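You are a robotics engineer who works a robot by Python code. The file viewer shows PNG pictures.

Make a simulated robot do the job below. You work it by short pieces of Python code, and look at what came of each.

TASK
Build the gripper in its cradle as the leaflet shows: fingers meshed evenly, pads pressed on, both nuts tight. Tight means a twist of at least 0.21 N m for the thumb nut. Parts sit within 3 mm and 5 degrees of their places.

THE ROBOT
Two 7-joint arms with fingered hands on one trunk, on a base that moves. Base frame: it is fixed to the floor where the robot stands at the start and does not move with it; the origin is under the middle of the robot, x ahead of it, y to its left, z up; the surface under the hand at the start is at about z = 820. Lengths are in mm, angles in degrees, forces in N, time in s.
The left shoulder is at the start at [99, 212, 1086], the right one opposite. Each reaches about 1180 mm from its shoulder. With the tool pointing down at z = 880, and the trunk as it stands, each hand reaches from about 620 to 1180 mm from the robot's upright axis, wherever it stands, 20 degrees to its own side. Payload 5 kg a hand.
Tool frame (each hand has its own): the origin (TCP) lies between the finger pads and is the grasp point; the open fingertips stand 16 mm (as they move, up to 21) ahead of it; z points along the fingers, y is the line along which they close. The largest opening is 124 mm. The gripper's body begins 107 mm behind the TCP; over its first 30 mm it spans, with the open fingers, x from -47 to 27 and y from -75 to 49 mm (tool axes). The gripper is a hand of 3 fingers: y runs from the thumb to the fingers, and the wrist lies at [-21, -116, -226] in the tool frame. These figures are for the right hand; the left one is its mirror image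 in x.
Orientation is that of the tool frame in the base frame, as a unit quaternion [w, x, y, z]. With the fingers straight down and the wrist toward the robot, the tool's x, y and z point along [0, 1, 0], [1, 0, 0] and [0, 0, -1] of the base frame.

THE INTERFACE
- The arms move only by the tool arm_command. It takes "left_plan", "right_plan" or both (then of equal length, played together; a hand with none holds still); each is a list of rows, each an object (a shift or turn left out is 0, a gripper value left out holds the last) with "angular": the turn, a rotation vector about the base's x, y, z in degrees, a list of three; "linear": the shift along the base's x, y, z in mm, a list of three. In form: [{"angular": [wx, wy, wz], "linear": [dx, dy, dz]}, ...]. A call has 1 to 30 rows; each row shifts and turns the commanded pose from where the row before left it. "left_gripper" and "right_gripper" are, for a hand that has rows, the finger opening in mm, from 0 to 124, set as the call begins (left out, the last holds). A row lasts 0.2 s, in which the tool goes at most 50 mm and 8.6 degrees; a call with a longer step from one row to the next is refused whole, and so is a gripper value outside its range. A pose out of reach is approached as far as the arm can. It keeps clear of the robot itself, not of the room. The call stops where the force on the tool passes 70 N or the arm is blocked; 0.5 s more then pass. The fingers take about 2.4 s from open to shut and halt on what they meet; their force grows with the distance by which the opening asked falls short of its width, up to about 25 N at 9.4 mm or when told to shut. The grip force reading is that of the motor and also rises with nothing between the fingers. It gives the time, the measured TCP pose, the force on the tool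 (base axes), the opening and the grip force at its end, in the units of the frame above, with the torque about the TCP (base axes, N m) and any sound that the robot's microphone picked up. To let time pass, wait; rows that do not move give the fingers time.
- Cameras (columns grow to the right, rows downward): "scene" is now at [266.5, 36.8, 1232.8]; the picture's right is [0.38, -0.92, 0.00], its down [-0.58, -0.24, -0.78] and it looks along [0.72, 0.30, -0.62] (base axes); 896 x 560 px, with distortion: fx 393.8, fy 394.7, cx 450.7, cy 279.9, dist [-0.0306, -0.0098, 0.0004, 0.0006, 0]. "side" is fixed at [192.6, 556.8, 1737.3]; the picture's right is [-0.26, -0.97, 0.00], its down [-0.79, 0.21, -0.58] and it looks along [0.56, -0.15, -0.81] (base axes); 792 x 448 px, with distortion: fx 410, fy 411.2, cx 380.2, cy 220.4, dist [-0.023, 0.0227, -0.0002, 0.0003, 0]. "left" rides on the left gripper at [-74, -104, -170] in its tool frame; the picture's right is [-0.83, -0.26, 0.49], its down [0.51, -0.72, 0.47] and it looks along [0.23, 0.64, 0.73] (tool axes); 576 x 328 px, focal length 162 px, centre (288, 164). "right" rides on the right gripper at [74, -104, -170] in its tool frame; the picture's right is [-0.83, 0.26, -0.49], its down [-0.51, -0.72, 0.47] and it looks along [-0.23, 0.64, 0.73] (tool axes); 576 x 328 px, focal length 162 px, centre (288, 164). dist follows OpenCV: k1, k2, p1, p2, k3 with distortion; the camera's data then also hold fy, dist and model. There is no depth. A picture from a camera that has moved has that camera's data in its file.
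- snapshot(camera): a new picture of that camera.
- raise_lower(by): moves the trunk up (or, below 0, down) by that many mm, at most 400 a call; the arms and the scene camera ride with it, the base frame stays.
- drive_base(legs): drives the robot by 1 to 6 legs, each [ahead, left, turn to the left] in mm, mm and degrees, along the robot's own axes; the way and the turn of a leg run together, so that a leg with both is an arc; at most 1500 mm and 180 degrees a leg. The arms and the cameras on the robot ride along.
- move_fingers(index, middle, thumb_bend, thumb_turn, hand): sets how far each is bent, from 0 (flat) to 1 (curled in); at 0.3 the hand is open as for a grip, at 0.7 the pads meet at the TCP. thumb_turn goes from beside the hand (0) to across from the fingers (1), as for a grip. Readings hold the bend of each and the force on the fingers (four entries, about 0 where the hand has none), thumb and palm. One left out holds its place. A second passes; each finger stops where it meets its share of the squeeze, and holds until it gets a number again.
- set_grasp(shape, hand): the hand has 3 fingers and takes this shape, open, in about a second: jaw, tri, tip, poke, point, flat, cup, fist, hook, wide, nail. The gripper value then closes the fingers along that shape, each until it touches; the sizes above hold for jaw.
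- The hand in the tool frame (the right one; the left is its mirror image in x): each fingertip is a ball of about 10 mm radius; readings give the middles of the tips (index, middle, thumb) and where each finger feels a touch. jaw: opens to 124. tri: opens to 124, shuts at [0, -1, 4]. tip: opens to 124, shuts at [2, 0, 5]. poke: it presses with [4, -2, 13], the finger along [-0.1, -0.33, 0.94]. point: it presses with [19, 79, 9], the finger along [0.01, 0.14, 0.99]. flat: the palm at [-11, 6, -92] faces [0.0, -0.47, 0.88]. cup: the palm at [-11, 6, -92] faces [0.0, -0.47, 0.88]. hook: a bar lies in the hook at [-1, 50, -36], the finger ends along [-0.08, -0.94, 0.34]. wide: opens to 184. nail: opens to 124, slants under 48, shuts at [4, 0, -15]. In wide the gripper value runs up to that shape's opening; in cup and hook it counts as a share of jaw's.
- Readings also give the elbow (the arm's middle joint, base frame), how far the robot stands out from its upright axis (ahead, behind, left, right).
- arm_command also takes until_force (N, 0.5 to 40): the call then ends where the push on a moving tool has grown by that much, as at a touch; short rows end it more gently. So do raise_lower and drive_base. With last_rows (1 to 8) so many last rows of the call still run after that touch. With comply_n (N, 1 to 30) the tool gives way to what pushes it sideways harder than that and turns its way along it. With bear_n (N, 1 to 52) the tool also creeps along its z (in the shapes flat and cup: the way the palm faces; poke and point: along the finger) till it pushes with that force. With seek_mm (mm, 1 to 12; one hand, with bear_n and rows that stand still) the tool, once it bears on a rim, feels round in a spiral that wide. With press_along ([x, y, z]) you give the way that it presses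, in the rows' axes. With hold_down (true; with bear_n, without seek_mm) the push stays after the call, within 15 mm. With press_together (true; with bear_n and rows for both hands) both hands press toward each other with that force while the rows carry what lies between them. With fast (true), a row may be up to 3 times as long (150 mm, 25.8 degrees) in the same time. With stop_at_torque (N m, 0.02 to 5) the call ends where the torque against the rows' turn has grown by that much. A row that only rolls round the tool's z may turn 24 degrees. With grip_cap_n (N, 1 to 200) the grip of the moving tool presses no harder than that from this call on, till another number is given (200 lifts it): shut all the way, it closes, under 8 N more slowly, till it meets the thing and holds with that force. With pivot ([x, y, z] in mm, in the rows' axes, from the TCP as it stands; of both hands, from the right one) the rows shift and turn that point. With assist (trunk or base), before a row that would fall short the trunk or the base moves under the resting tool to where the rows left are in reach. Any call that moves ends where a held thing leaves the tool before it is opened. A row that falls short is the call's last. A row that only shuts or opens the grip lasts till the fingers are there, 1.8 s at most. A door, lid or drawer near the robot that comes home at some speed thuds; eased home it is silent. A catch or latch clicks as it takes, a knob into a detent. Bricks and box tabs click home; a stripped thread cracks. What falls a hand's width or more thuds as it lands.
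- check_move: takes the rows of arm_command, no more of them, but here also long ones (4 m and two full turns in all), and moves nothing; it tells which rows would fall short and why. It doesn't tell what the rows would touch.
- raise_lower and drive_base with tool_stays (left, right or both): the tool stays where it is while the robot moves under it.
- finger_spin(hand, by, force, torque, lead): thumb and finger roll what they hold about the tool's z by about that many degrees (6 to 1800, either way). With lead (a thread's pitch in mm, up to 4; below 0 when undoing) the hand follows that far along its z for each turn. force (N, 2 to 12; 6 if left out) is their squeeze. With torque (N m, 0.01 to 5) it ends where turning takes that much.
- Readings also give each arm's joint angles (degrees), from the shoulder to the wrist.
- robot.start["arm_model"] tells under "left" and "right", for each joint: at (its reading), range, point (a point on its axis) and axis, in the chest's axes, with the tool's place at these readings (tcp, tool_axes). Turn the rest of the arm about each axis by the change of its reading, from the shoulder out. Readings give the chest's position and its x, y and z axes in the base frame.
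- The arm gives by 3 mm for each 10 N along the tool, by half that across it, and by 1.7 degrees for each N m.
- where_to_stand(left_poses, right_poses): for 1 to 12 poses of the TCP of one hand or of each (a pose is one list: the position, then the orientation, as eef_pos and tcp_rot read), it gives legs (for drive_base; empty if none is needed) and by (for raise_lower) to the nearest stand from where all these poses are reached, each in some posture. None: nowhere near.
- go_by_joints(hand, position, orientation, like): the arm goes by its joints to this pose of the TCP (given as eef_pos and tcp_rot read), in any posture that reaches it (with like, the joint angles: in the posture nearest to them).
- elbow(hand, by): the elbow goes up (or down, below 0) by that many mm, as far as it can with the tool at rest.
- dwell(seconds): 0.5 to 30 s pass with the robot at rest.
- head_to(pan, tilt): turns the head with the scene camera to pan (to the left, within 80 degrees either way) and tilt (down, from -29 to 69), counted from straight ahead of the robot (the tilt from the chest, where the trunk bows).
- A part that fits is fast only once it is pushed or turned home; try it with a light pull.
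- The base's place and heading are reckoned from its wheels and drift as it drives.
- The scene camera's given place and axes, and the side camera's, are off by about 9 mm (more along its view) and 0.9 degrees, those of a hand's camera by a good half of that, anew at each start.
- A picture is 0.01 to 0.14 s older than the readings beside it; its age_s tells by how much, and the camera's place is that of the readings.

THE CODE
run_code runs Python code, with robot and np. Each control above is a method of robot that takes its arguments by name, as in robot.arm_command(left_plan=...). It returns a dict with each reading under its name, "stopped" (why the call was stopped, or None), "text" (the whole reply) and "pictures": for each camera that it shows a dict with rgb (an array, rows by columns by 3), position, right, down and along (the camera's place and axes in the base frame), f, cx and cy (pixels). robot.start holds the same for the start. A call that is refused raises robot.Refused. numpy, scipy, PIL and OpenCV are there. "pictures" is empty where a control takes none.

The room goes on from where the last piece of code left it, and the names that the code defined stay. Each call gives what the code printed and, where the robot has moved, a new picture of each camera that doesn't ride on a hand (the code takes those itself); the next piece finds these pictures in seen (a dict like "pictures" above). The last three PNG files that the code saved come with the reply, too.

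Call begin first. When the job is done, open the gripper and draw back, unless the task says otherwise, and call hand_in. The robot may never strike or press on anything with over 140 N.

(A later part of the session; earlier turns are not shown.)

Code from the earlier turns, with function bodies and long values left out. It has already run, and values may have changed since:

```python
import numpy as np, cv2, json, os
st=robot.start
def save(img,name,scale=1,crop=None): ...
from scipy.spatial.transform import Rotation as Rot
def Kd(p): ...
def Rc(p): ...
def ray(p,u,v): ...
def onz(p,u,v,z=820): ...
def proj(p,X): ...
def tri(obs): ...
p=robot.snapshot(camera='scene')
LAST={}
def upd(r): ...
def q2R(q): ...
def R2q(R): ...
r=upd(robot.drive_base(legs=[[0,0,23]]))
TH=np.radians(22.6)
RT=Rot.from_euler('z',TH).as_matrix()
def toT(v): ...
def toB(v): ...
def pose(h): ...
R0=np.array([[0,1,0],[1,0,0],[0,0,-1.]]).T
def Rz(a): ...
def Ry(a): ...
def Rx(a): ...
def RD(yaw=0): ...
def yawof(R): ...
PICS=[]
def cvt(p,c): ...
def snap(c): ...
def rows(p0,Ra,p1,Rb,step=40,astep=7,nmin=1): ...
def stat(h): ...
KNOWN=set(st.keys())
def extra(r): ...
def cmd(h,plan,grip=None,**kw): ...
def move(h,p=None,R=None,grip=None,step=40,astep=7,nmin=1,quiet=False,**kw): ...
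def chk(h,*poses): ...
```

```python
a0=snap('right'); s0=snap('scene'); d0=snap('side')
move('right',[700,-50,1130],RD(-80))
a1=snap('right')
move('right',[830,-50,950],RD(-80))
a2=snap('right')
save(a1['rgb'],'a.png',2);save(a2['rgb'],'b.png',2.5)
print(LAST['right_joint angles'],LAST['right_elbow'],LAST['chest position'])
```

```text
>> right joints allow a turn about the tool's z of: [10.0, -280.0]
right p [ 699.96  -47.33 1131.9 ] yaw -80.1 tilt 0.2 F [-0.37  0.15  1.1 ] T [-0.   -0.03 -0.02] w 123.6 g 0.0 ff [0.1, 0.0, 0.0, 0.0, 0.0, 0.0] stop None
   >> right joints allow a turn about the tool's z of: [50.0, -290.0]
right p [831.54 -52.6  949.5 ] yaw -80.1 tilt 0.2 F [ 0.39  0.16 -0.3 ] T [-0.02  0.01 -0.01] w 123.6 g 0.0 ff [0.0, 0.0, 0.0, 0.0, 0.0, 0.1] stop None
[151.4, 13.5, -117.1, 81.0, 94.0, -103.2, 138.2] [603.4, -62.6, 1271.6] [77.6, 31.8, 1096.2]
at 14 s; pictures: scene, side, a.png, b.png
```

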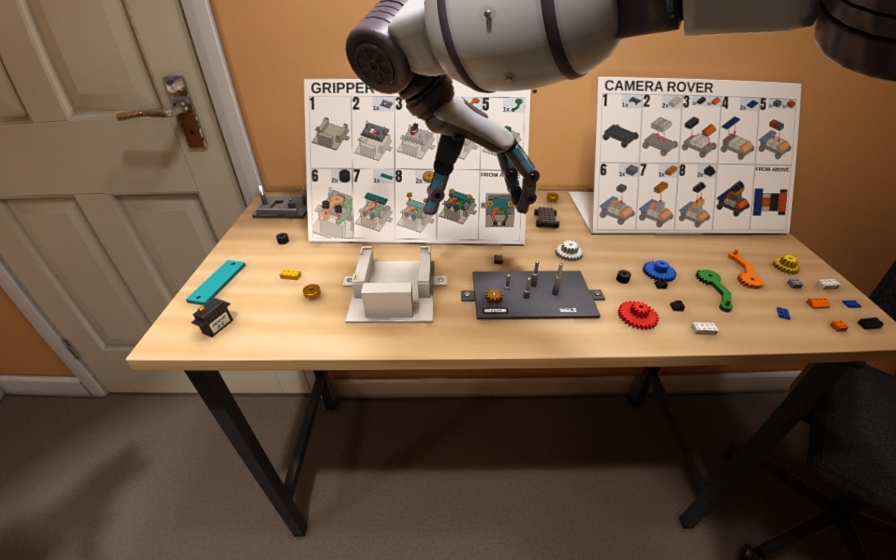

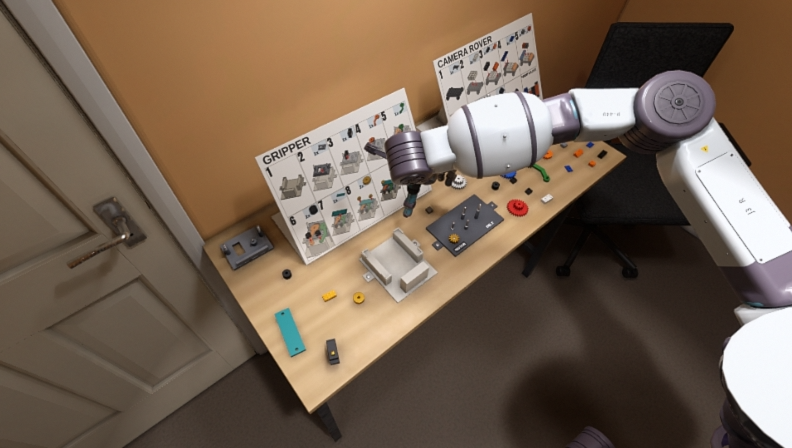

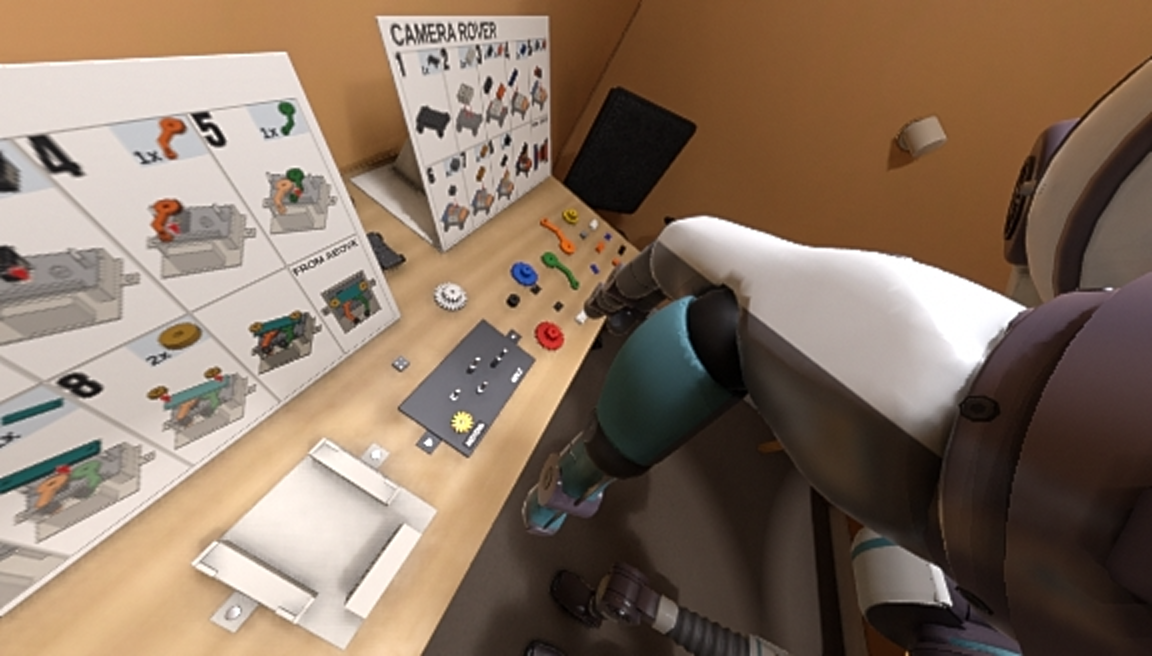

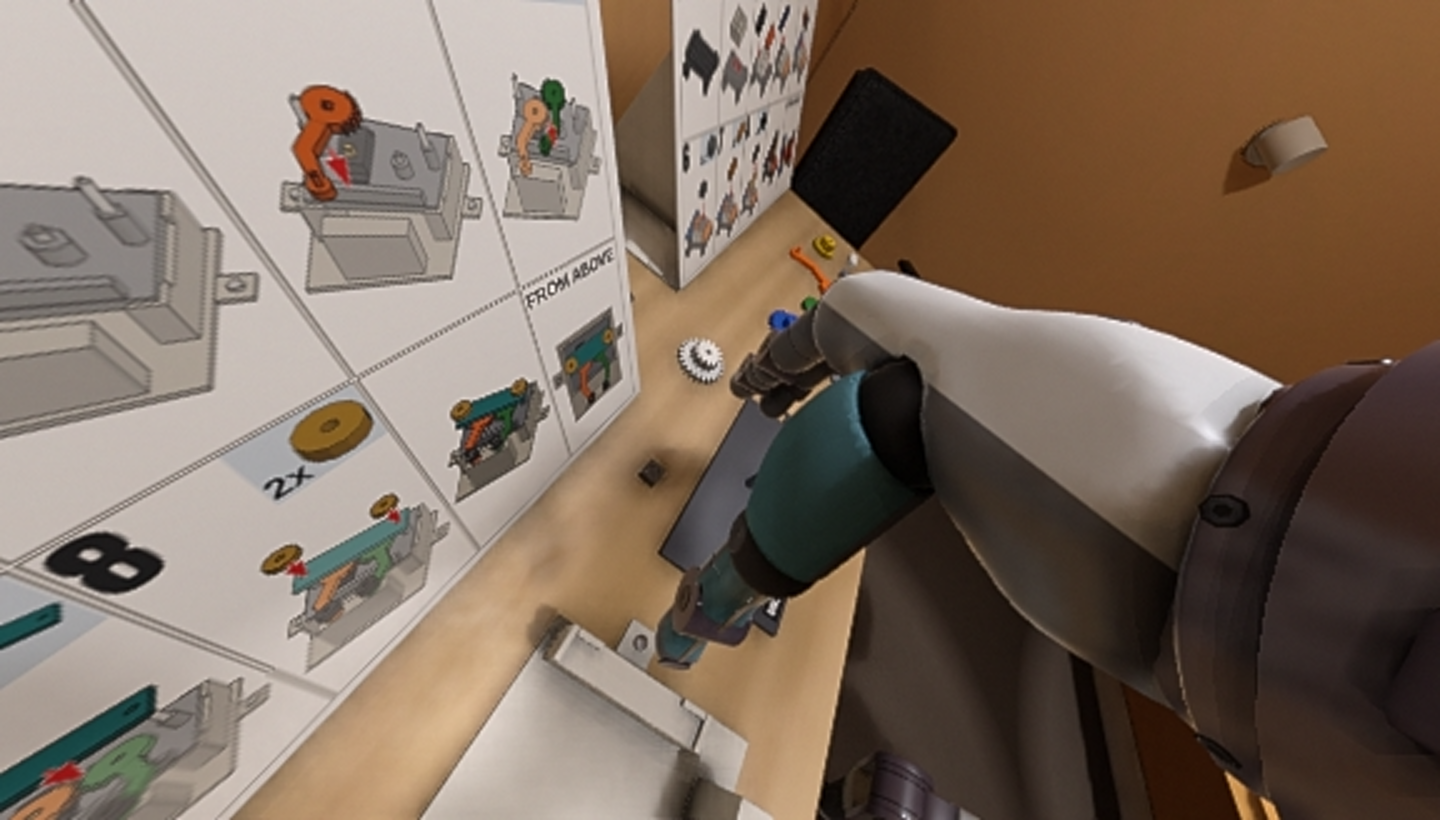

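```python
Z={'linear':[0,0,0],'angular':[0,0,0]}
def move(h,p=None,R=None,grip=None,step=40,astep=7,nmin=1,quiet=False,settle=2,**kw):
    p0,Ra=pose(h)
    if p is None:p=p0
    if R is None:R=Ra
    pl=rows(p0,Ra,p,R,step,astep,nmin)+[Z]*settle
    for i in range(0,len(pl),30):
        r=cmd(h,pl[i:i+30],grip,**kw)
        if r['stopped']: break
    if not quiet: stat(h)
    return r
def extra(r):
    for l in r['text'].split('\n'):
        if l.split(':')[0] not in KNOWN and 'joints allow' not in l: print('   >>',l)
def rect(p,O,ex,ey,W,H,s):
    # O: top-left, ex: right, ey: down, size in mm, s px/mm
    xs,ys=np.meshgrid((np.arange(int(W*s))+.5)/s,(np.arange(int(H*s))+.5)/s)
    X=np.array(O,float)+xs[...,None]*np.array(ex,float)+ys[...,None]*np.array(ey,float)
    Xc=(X-p['position'])@Rc(p); K,d=Kd(p)
    x=Xc[...,0]/Xc[...,2];y=Xc[...,1]/Xc[...,2];r2=x*x+y*y
    f=1+d[0]*r2+d[1]*r2*r2+d[4]*r2**3
    xd=x*f+2*d[2]*x*y+d[3]*(r2+2*x*x); yd=y*f+d[2]*(r2+2*y*y)+2*d[3]*x*y
    u=K[0,0]*xd+K[0,2];v=K[1,1]*yd+K[1,2]
    bad=(Xc[...,2]<=1)|(r2>6); u[bad]=-10
    return cv2.remap(p['rgb'],u.astype(np.float32),v.astype(np.float32),cv2.INTER_CUBIC)
eU=np.array([139,0,267.]);eU/=np.linalg.norm(eU)
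def leaf(p,v0,v1,h0,h1,s=4):
    return rect(p,np.array([925,v0,820])+eU*h1,[0,-1,0],-eU,v0-v1,h1-h0,s)
L=[]
for v in(-170,-60,30,110):
    move('right',[825,v,930],RD(-80)); L.append(snap('right'))
save(leaf(L[0],40,-160,0,280,4),'a.png')
save(leaf(L[2],220,0,0,280,4),'b.png')
save(leaf(L[3],290,80,0,280,4),'c.png')
```

```text
>> left_mean force: [-0.02, 0.0, -0.01]
   >> right_mean force: [0.17, -0.16, -0.13]
right p [ 823.55 -168.85  932.9 ] yaw -80.0 tilt 0.2 F [-0.82  0.12  0.  ] T [0.   0.   0.01] w 123.7 g 0.0 ff [0.0, 0.0, 0.0, 0.1, 0.0, 0.1] stop None
   >> left_mean force: [0.05, -0.52, 0.42]
   >> right_mean force: [-0.4, 0.74, 0.04]
right p [825.88 -60.21 929.  ] yaw -80.0 tilt 0.3 F [-0.36  0.69 -0.1 ] T [0.   0.01 0.  ] w 123.7 g 0.1 ff [0.1, 0.1, 0.0, 0.0, 0.0, 0.0] stop None
   >> left_mean force: [0.24, -0.06, -0.05]
   >> right_mean force: [-0.36, 0.0, -0.28]
right p [824.67  30.31 929.1 ] yaw -79.8 tilt 0.5 F [0.43 0.25 0.5 ] T [-0.01 -0.03 -0.01] w 123.7 g 0.0 ff [0.0, 0.1, 0.0, 0.1, 0.0, 0.0] stop None
   >> left_mean force: [-0.02, 0.01, -0.04]
   >> right_mean force: [0.08, 0.49, 0.39]
right p [823.16 108.39 928.6 ] yaw -80.0 tilt 0.1 F [-0.11  0.26  0.6 ] T [-0.01 -0.01 -0.02] w 123.7 g 0.0 ff [0.1, 0.0, 0.1, 0.0, 0.0, 0.0] stop None
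at 21 s; pictures: scene, side, a.png, b.png, c.png
```

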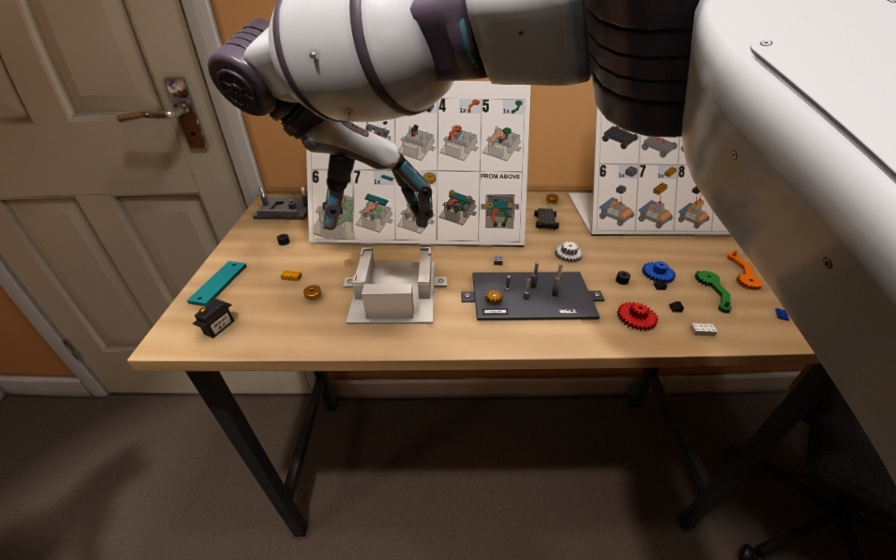

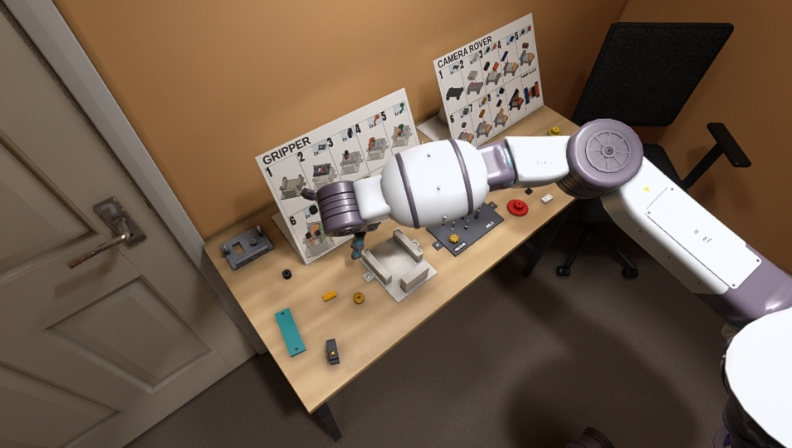

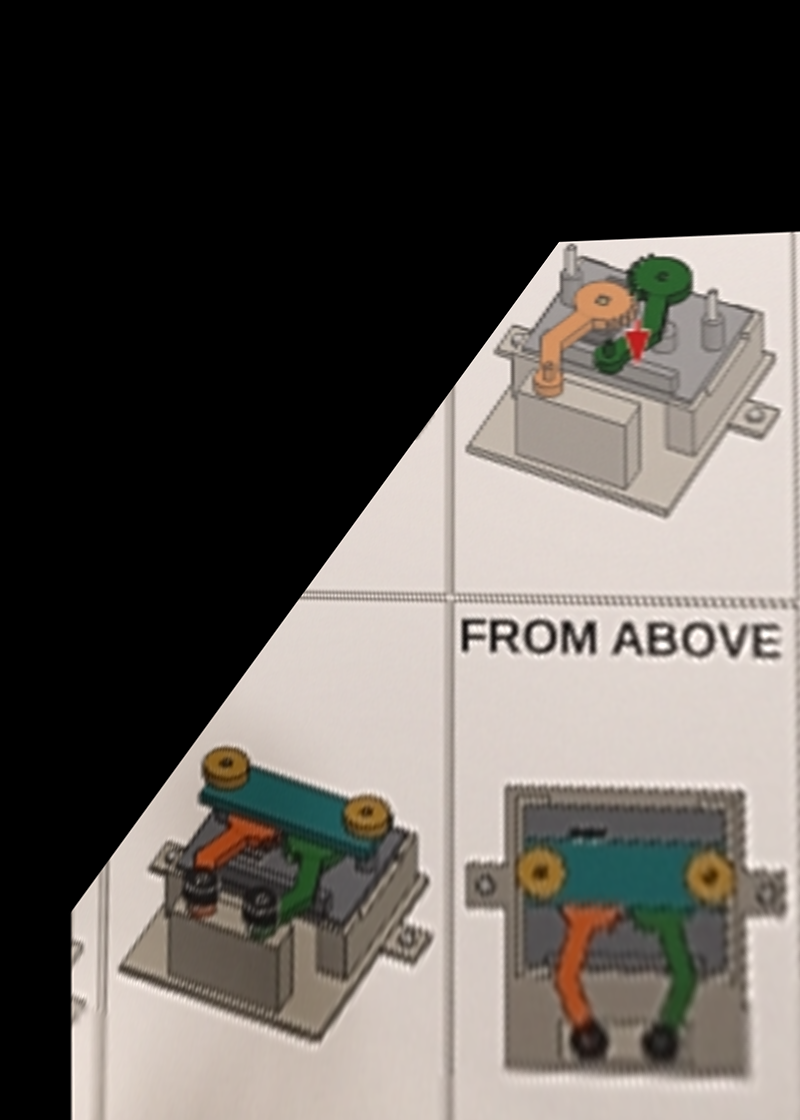

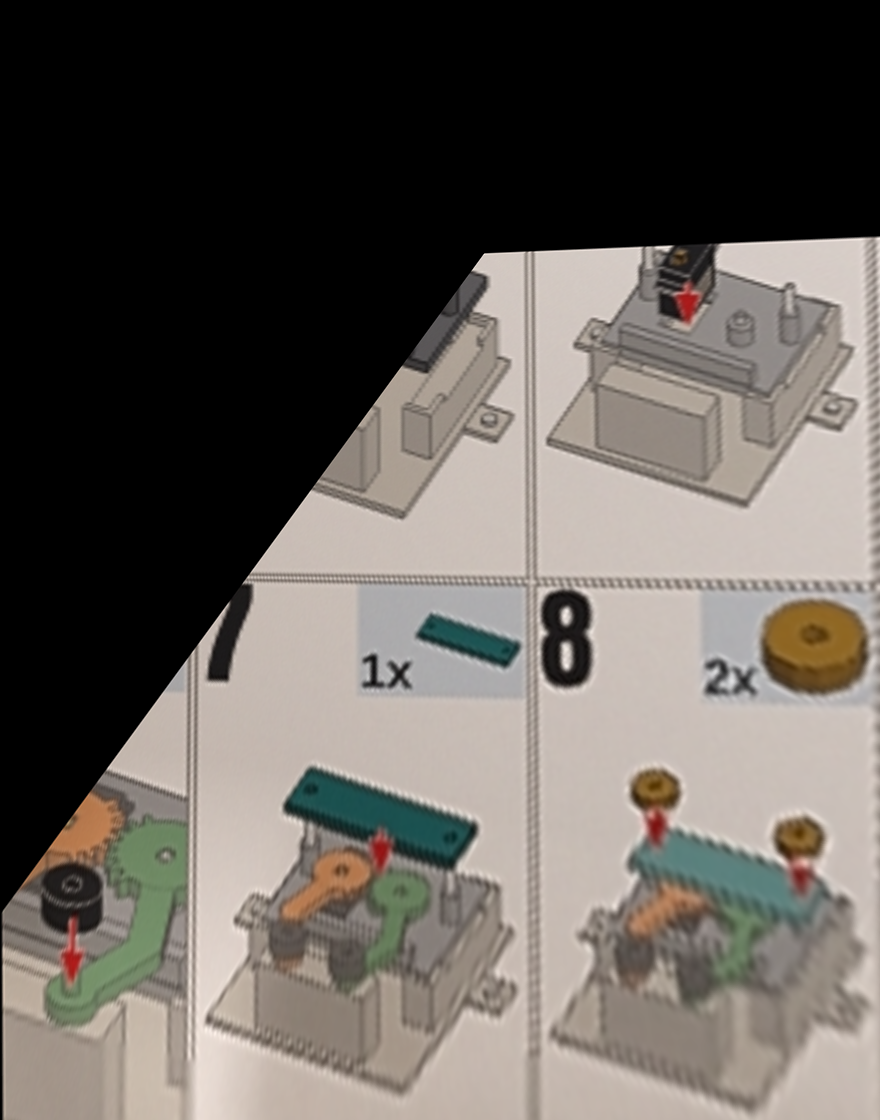

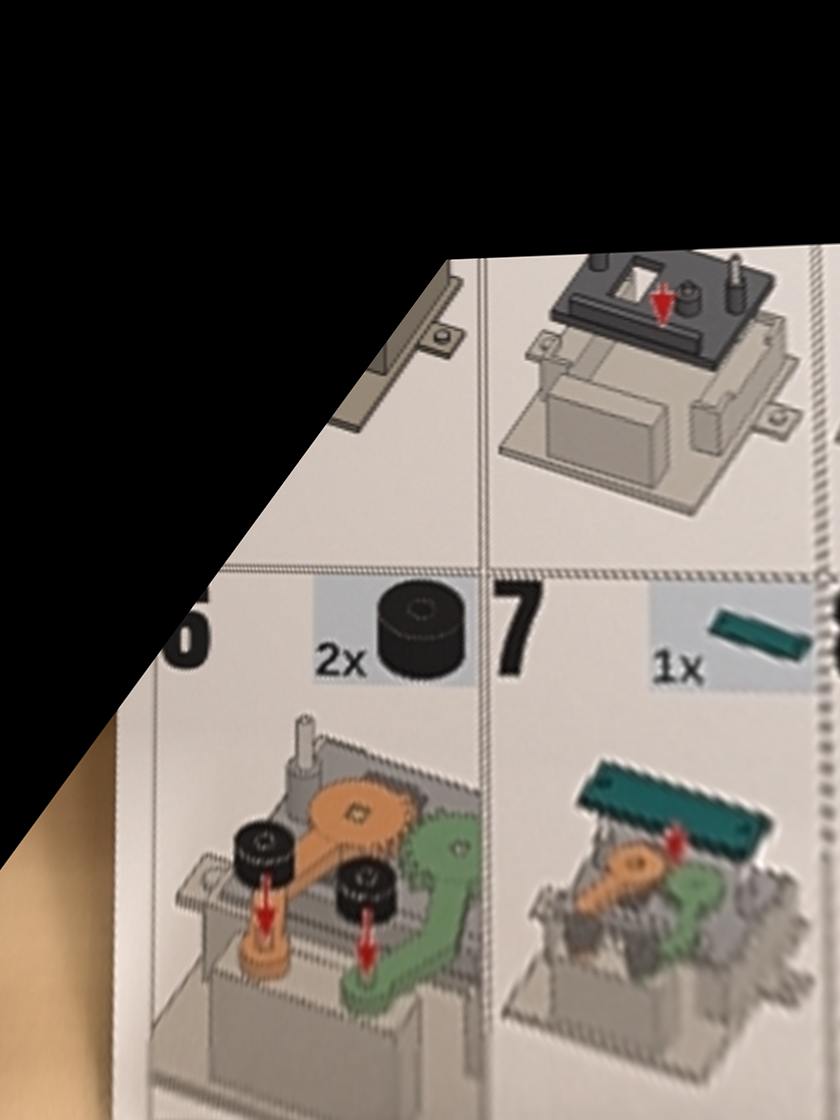

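```python
def extra(r):
    for l in r['text'].split('\n'):
        if l.split(':')[0] not in KNOWN and 'joints allow' not in l and 'mean force' not in l: print('   >>',l)
M=[]
for v in(90,10,-80,-160):
    move('right',[855,v,990],RD(-80)); M.append(snap('right'))
save(np.hstack([leaf(M[0],190,90,135,280,6),leaf(M[1],110,10,135,280,6)]),'a.png')
save(np.hstack([leaf(M[2],25,-75,135,280,6),leaf(M[3],-60,-160,135,280,6)]),'b.png')
move('right',[835,-205,900],RD(-80)); M.append(snap('right'))
save(leaf(M[4],-60,-160,0,130,9),'c.png')
```

```text
right p [855.36  89.46 989.9 ] yaw -80.0 tilt 0.1 F [-0.09  0.04  0.7 ] T [-0.01 -0.01 -0.02] w 123.7 g 0.1 ff [0.1, 0.1, 0.0, 0.0, 0.0, 0.0] stop None
right p [853.66   9.9  990.4 ] yaw -80.0 tilt 0.1 F [ 0.33 -0.25  0.3 ] T [-0.   -0.01  0.  ] w 123.9 g 0.0 ff [0.0, 0.0, 0.0, 0.0, 0.1, 0.0] stop None
right p [855.74 -79.03 992.5 ] yaw -80.0 tilt 0.1 F [-1.12 -0.08 -0.2 ] T [ 0.06 -0.02  0.  ] w 123.9 g 0.1 ff [0.1, 0.0, 0.0, 0.0, 0.0, 0.0] stop None
right p [ 854.32 -158.16  990.3 ] yaw -80.4 tilt 0.2 F [0.21 0.24 0.  ] T [-0.05 -0.01  0.02] w 123.9 g 0.3 ff [0.0, 0.0, 0.0, 0.0, 0.0, 0.0] stop None
right p [ 835.29 -206.23  899.1 ] yaw -79.8 tilt 0.3 F [0.72 0.68 0.6 ] T [ 0.    0.   -0.01] w 123.9 g 0.0 ff [0.1, 0.0, 0.0, 0.0, 0.0, 0.1] stop None
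at 27 s; pictures: scene, side, a.png, b.png, c.png
```

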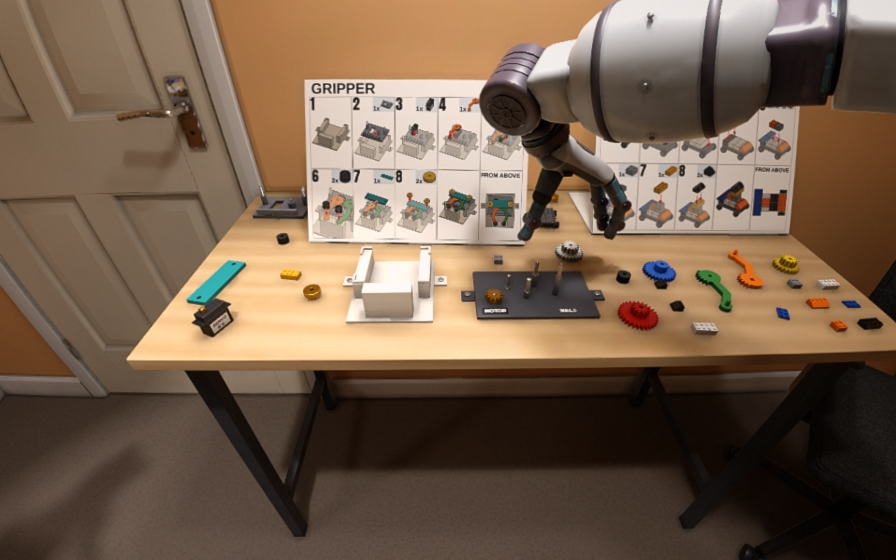

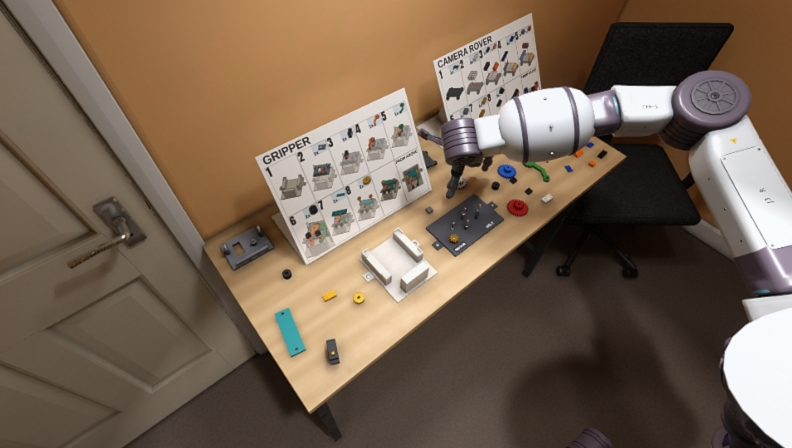

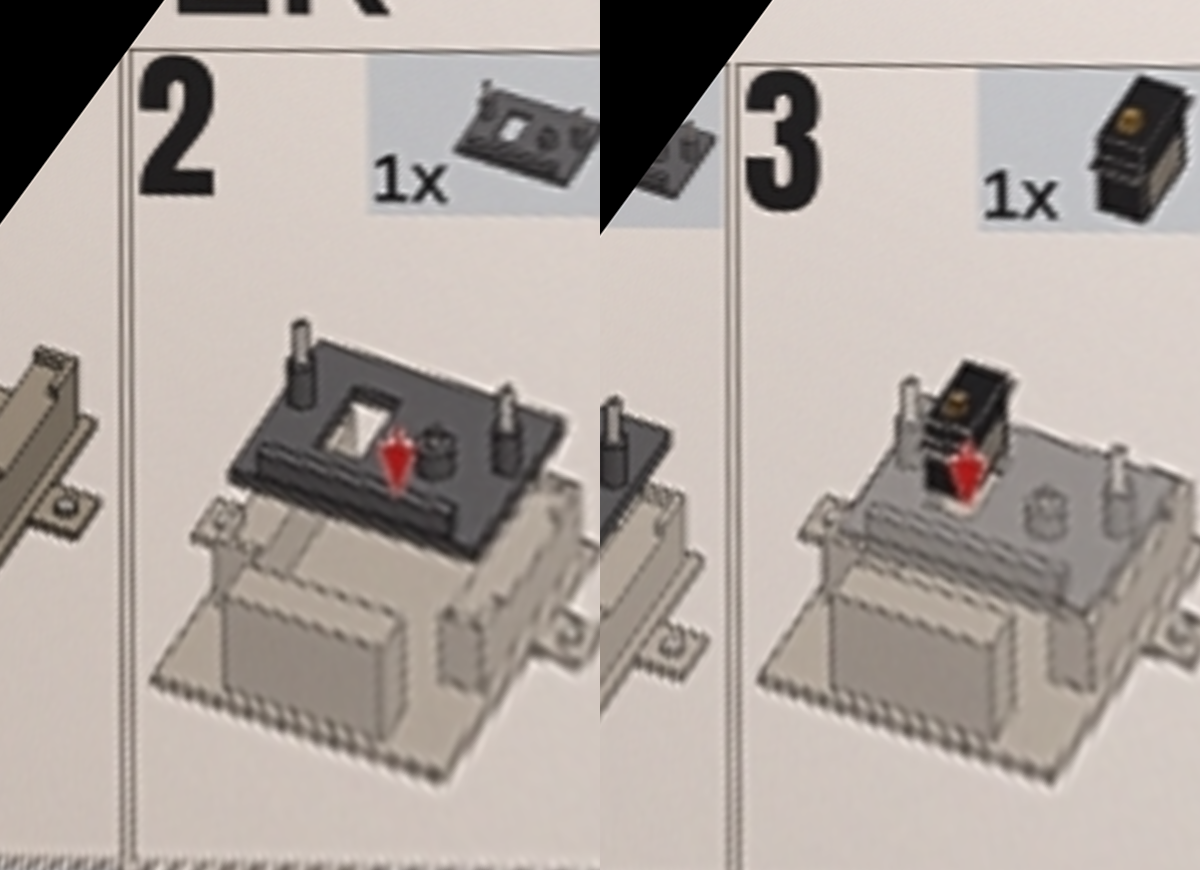

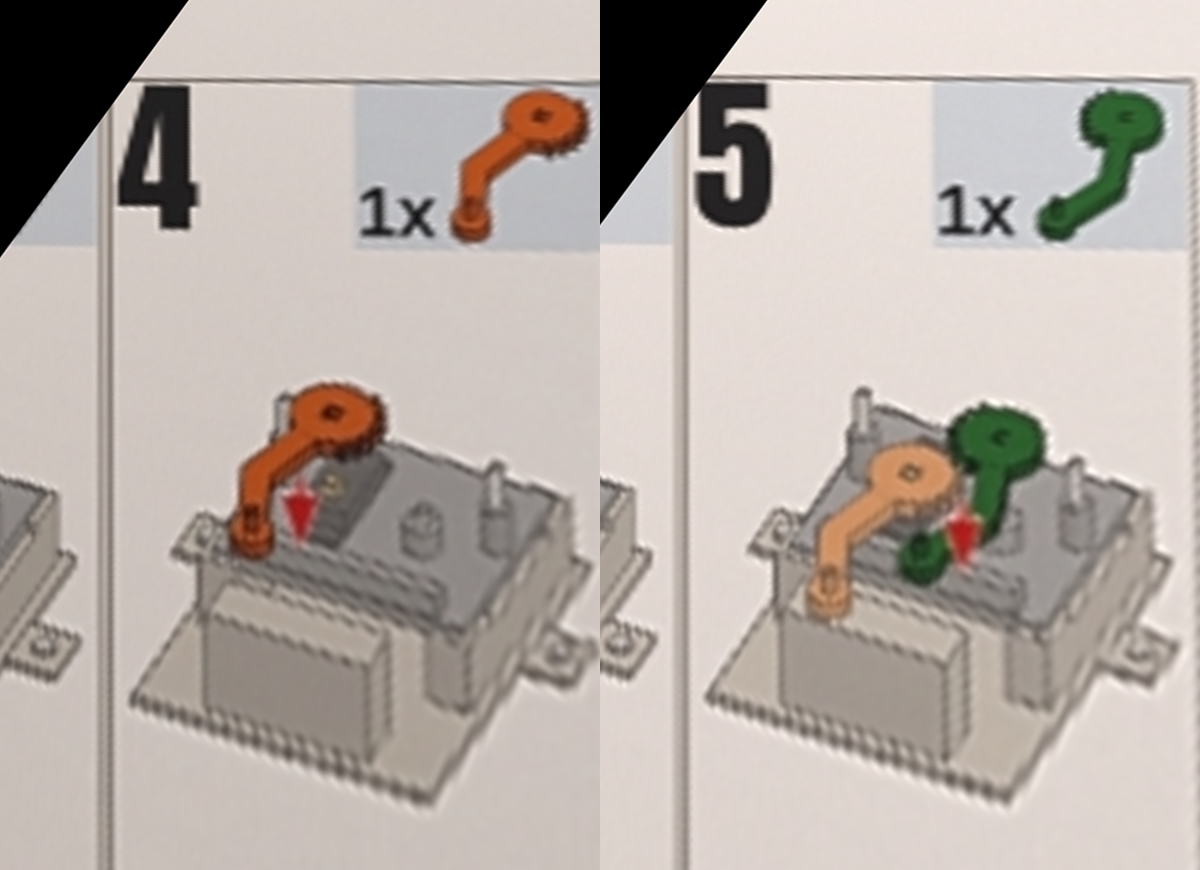

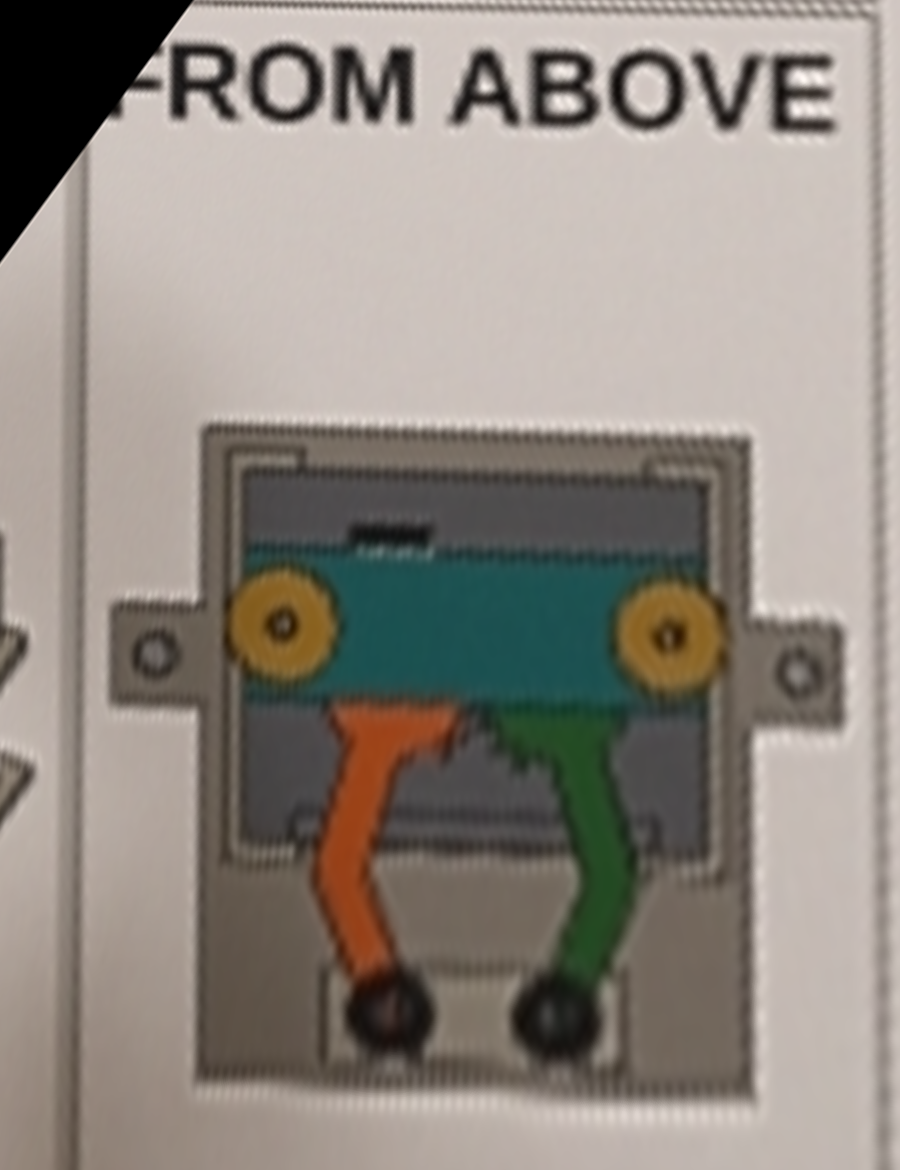

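```python
V=[]
for p,y in [([800,-330,940],-40),([780,-480,930],0),([790,-570,910],0),([800,-520,930],35),([800,-380,930],10),([800,-200,960],25),([800,-30,960],0),([790,20,940],-30),([770,60,980],30),([760,-50,1050],0)]:
    move('right',p,RD(y)); V.append(snap('right'))
def tile(ps,n=2,s=1.2):
    ims=[cv2.resize(p['rgb'],None,fx=s,fy=s,interpolation=cv2.INTER_CUBIC) for p in ps]
    for im,p in zip(ims,ps): cv2.putText(im,str(p['id']),(5,25),0,0.8,(255,0,0),2)
    while len(ims)%n: ims.append(ims[0]*0)
    return np.vstack([np.hstack(ims[i:i+n]) for i in range(0,len(ims),n)])
save(tile(V[:6]),'a.png');save(tile(V[6:]),'b.png')
```

```text
right p [ 802.62 -331.82  939.  ] yaw -39.8 tilt 0.1 F [-0.02 -0.32  0.  ] T [0.   0.   0.01] w 123.9 g 0.0 ff [0.0, 0.0, 0.1, 0.0, 0.1, 0.1] stop None
right p [ 778.63 -477.38  930.2 ] yaw -0.0 tilt 0.3 F [-0.08 -0.18  0.1 ] T [ 0.01  0.02 -0.02] w 123.9 g 0.1 ff [0.0, 0.1, 0.0, 0.1, 0.0, 0.0] stop None
right p [ 790.97 -570.58  909.1 ] yaw -0.0 tilt 0.4 F [-1.72  0.28  0.3 ] T [0.02 0.01 0.  ] w 123.9 g 0.0 ff [0.0, 0.0, 0.1, 0.1, 0.1, 0.1] stop None
right p [ 801.33 -519.65  930.2 ] yaw 34.9 tilt 0.3 F [ 1.15  0.17 -0.7 ] T [ 0.04 -0.02  0.02] w 123.9 g 0.1 ff [0.0, 0.0, 0.0, 0.1, 0.1, 0.0] stop None
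right p [ 798.64 -382.48  928.7 ] yaw 9.9 tilt 0.3 F [0.12 0.28 0.5 ] T [-0.01 -0.04  0.  ] w 123.9 g 0.0 ff [0.0, 0.0, 0.1, 0.0, 0.0, 0.0] stop None
right p [ 799.98 -195.55  961.2 ] yaw 25.1 tilt 0.2 F [ 1.14  0.39 -0.1 ] T [0.01 0.01 0.02] w 123.9 g 0.0 ff [0.1, 0.0, 0.1, 0.0, 0.0, 0.0] stop None
right p [798.92 -32.08 960.3 ] yaw 0.1 tilt 0.3 F [-0.94  0.61  0.2 ] T [ 0.02 -0.03  0.  ] w 123.9 g 0.0 ff [0.0, 0.0, 0.0, 0.0, 0.0, 0.0] stop None
right p [791.51  19.85 939.5 ] yaw -29.9 tilt 0.2 F [-0.32 -0.52 -1.  ] T [ 0.02  0.01 -0.02] w 123.9 g 0.1 ff [0.1, 0.1, 0.1, 0.0, 0.0, 0.0] stop None
right p [770.04  58.57 980.6 ] yaw 30.0 tilt 0.2 F [ 0.46 -0.19 -0.8 ] T [-0.    0.02  0.  ] w 123.9 g 0.0 ff [0.0, 0.1, 0.0, 0.0, 0.1, 0.0] stop None
right p [ 758.35  -50.18 1050.3 ] yaw -0.2 tilt 0.3 F [-0.52 -0.22  0.8 ] T [ 0.01 -0.03  0.  ] w 123.9 g 0.1 ff [0.1, 0.1, 0.1, 0.1, 0.0, 0.0] stop None
at 46 s; pictures: scene, side, a.png, b.png
```

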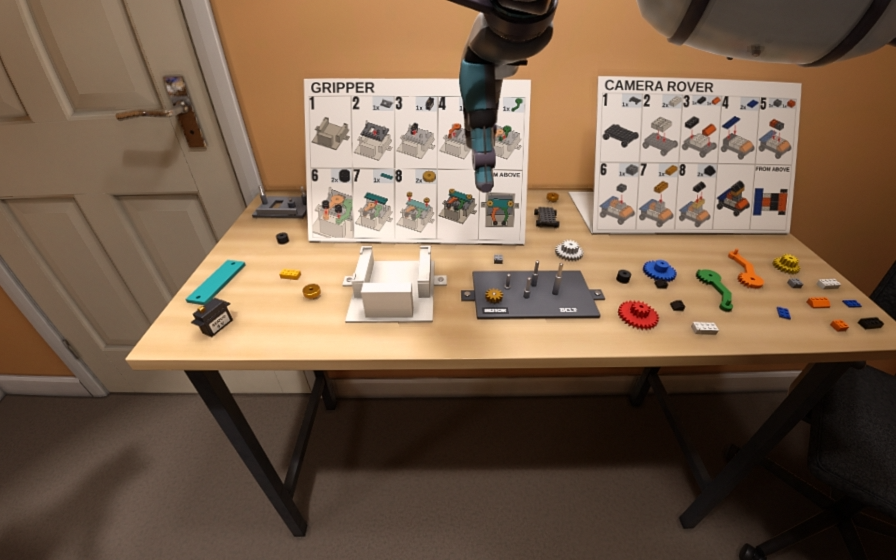

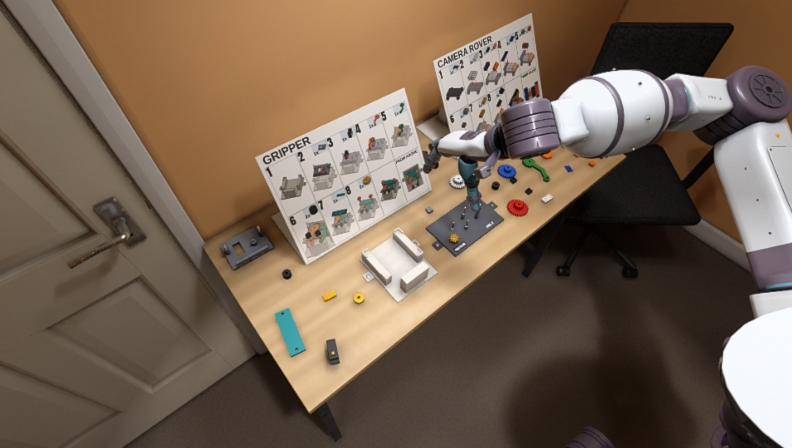

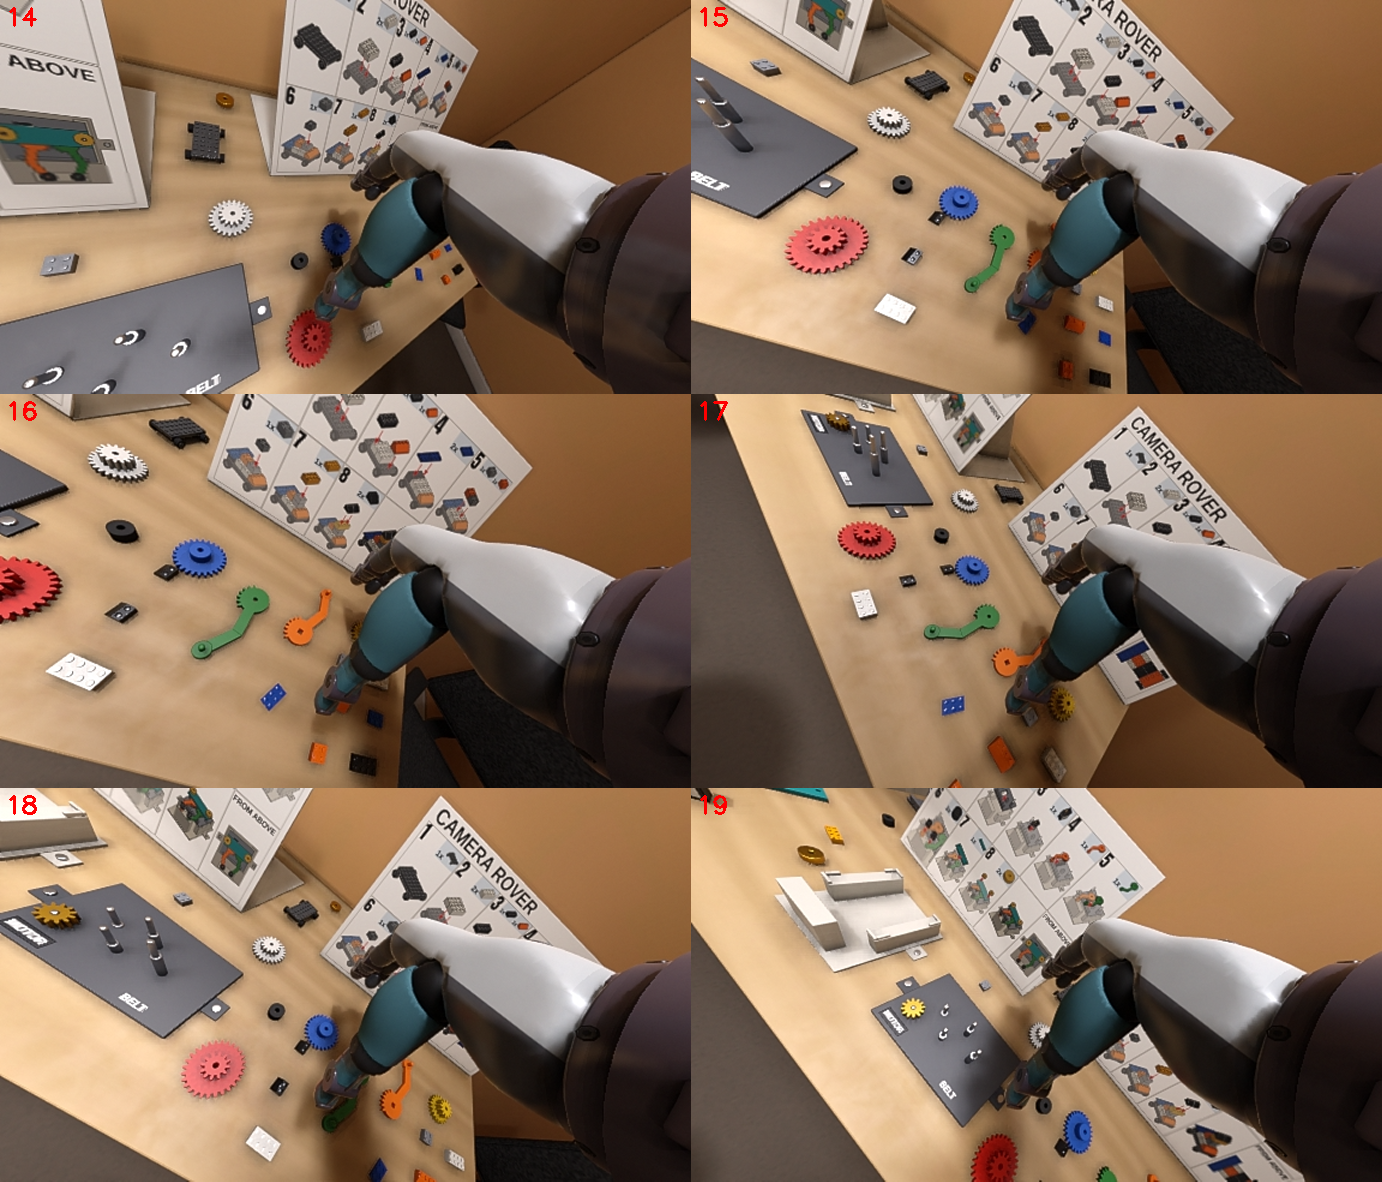

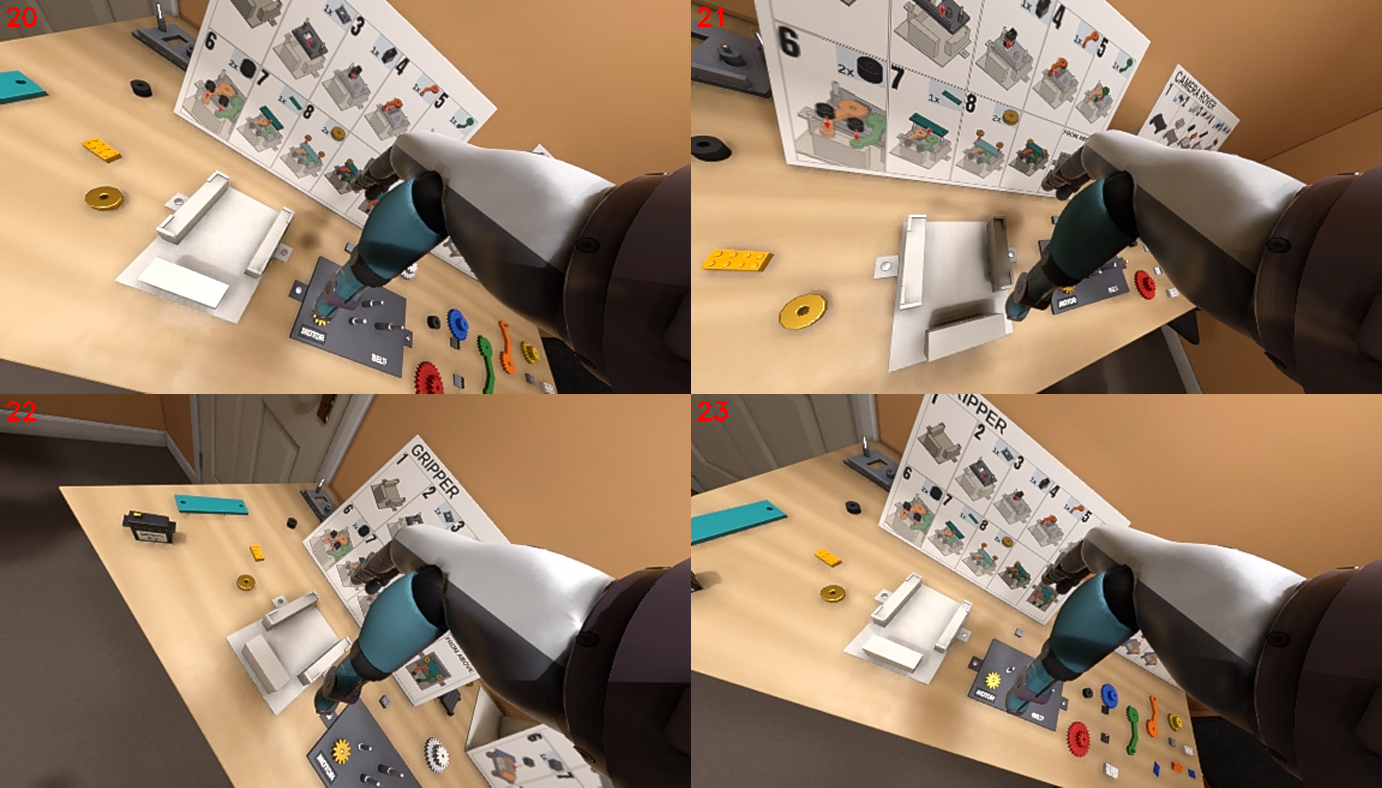

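```python
move('right',[720,-380,1050],RD(0))
chk('left',([720,400,1100],RD(0)),([780,400,960],RD(0)),([900,430,960],RD(20)),([960,430,980],RD(45)))
W=[]
for p,y in [([720,400,1100],0),([760,440,950],0),([900,430,960],20),([960,430,980],45),([930,400,1000],-10),([800,300,960],-25),([790,200,950],0),([800,150,940],35),([810,200,960],75),([750,250,1050],0)]:
    move('left',p,RD(y)); W.append(snap('left'))
save(tile(W[:6]),'a.png');save(tile(W[6:]),'b.png')
```

```text
right p [ 719.61 -376.67 1053.1 ] yaw -0.2 tilt 0.2 F [ 0.32  0.52 -0.3 ] T [ 0.02 -0.02 -0.01] w 123.9 g 0.1 ff [0.0, 0.0, 0.1, 0.0, 0.0, 0.0] stop None
every row is in reach
left fingertips at the last pose, as now bent (base frame): [[758.0, 828.0, 976.0], [735.0, 837.0, 975.0], [695.0, 699.0, 978.0]]
left p [ 720.47  400.59 1100.4 ] yaw 0.1 tilt 0.0 F [-0.5  0.1 -0.1] T [-0.02 -0.    0.02] w 123.7 g 0.1 ff [0.0, 0.1, 0.1, 0.0, 0.1, 0.0] stop None
left p [760.74 438.53 950.8 ] yaw 0.1 tilt 0.0 F [ 1.15 -0.37  0.3 ] T [-0.01 -0.01  0.01] w 123.7 g 0.1 ff [0.0, 0.0, 0.1, 0.1, 0.0, 0.0] stop None
left p [897.27 427.73 960.3 ] yaw 19.8 tilt 0.2 F [-1.02 -0.12  0.5 ] T [-0.    0.02 -0.03] w 123.8 g 0.1 ff [0.0, 0.0, 0.0, 0.0, 0.0, 0.1] stop None
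left p [962.87 431.51 979.  ] yaw 44.8 tilt 0.3 F [ 0.72 -0.08  0.  ] T [ 0.01 -0.02 -0.03] w 123.8 g 0.0 ff [0.0, 0.0, 0.1, 0.0, 0.1, 0.0] stop None
left p [929.19 400.58 998.5 ] yaw -9.8 tilt 0.5 F [-0.31 -0.74 -0.2 ] T [ 0.02 -0.02  0.01] w 123.8 g 0.0 ff [0.0, 0.0, 0.1, 0.1, 0.0, 0.1] stop None
left p [796.9  298.48 960.2 ] yaw -25.0 tilt 0.3 F [-0.29  0.34  0.2 ] T [0.   0.   0.01] w 123.8 g 0.1 ff [0.1, 0.0, 0.1, 0.1, 0.1, 0.0] stop None
left p [792.86 202.13 950.5 ] yaw 0.1 tilt 0.2 F [ 0.55  1.07 -0.5 ] T [-0.01 -0.01  0.02] w 123.8 g 0.0 ff [0.1, 0.0, 0.0, 0.1, 0.0, 0.0] stop None
left p [799.05 149.08 940.1 ] yaw 34.9 tilt 0.2 F [-1.02 -0.88 -0.4 ] T [-0.02 -0.02  0.  ] w 123.8 g 0.1 ff [0.0, 0.1, 0.0, 0.0, 0.0, 0.1] stop None
left p [811.62 199.84 959.2 ] yaw 74.7 tilt 0.3 F [ 0.22 -0.52 -0.1 ] T [ 0.03 -0.02  0.  ] w 123.8 g 0.0 ff [0.0, 0.1, 0.0, 0.1, 0.0, 0.1] stop None
left p [ 749.07  250.47 1051.5 ] yaw 0.4 tilt 0.3 F [ 0.65  0.27 -0.4 ] T [0.01 0.01 0.02] w 123.8 g 0.0 ff [0.1, 0.1, 0.0, 0.0, 0.1, 0.0] stop None
at 70 s; pictures: scene, side, a.png, b.png
```

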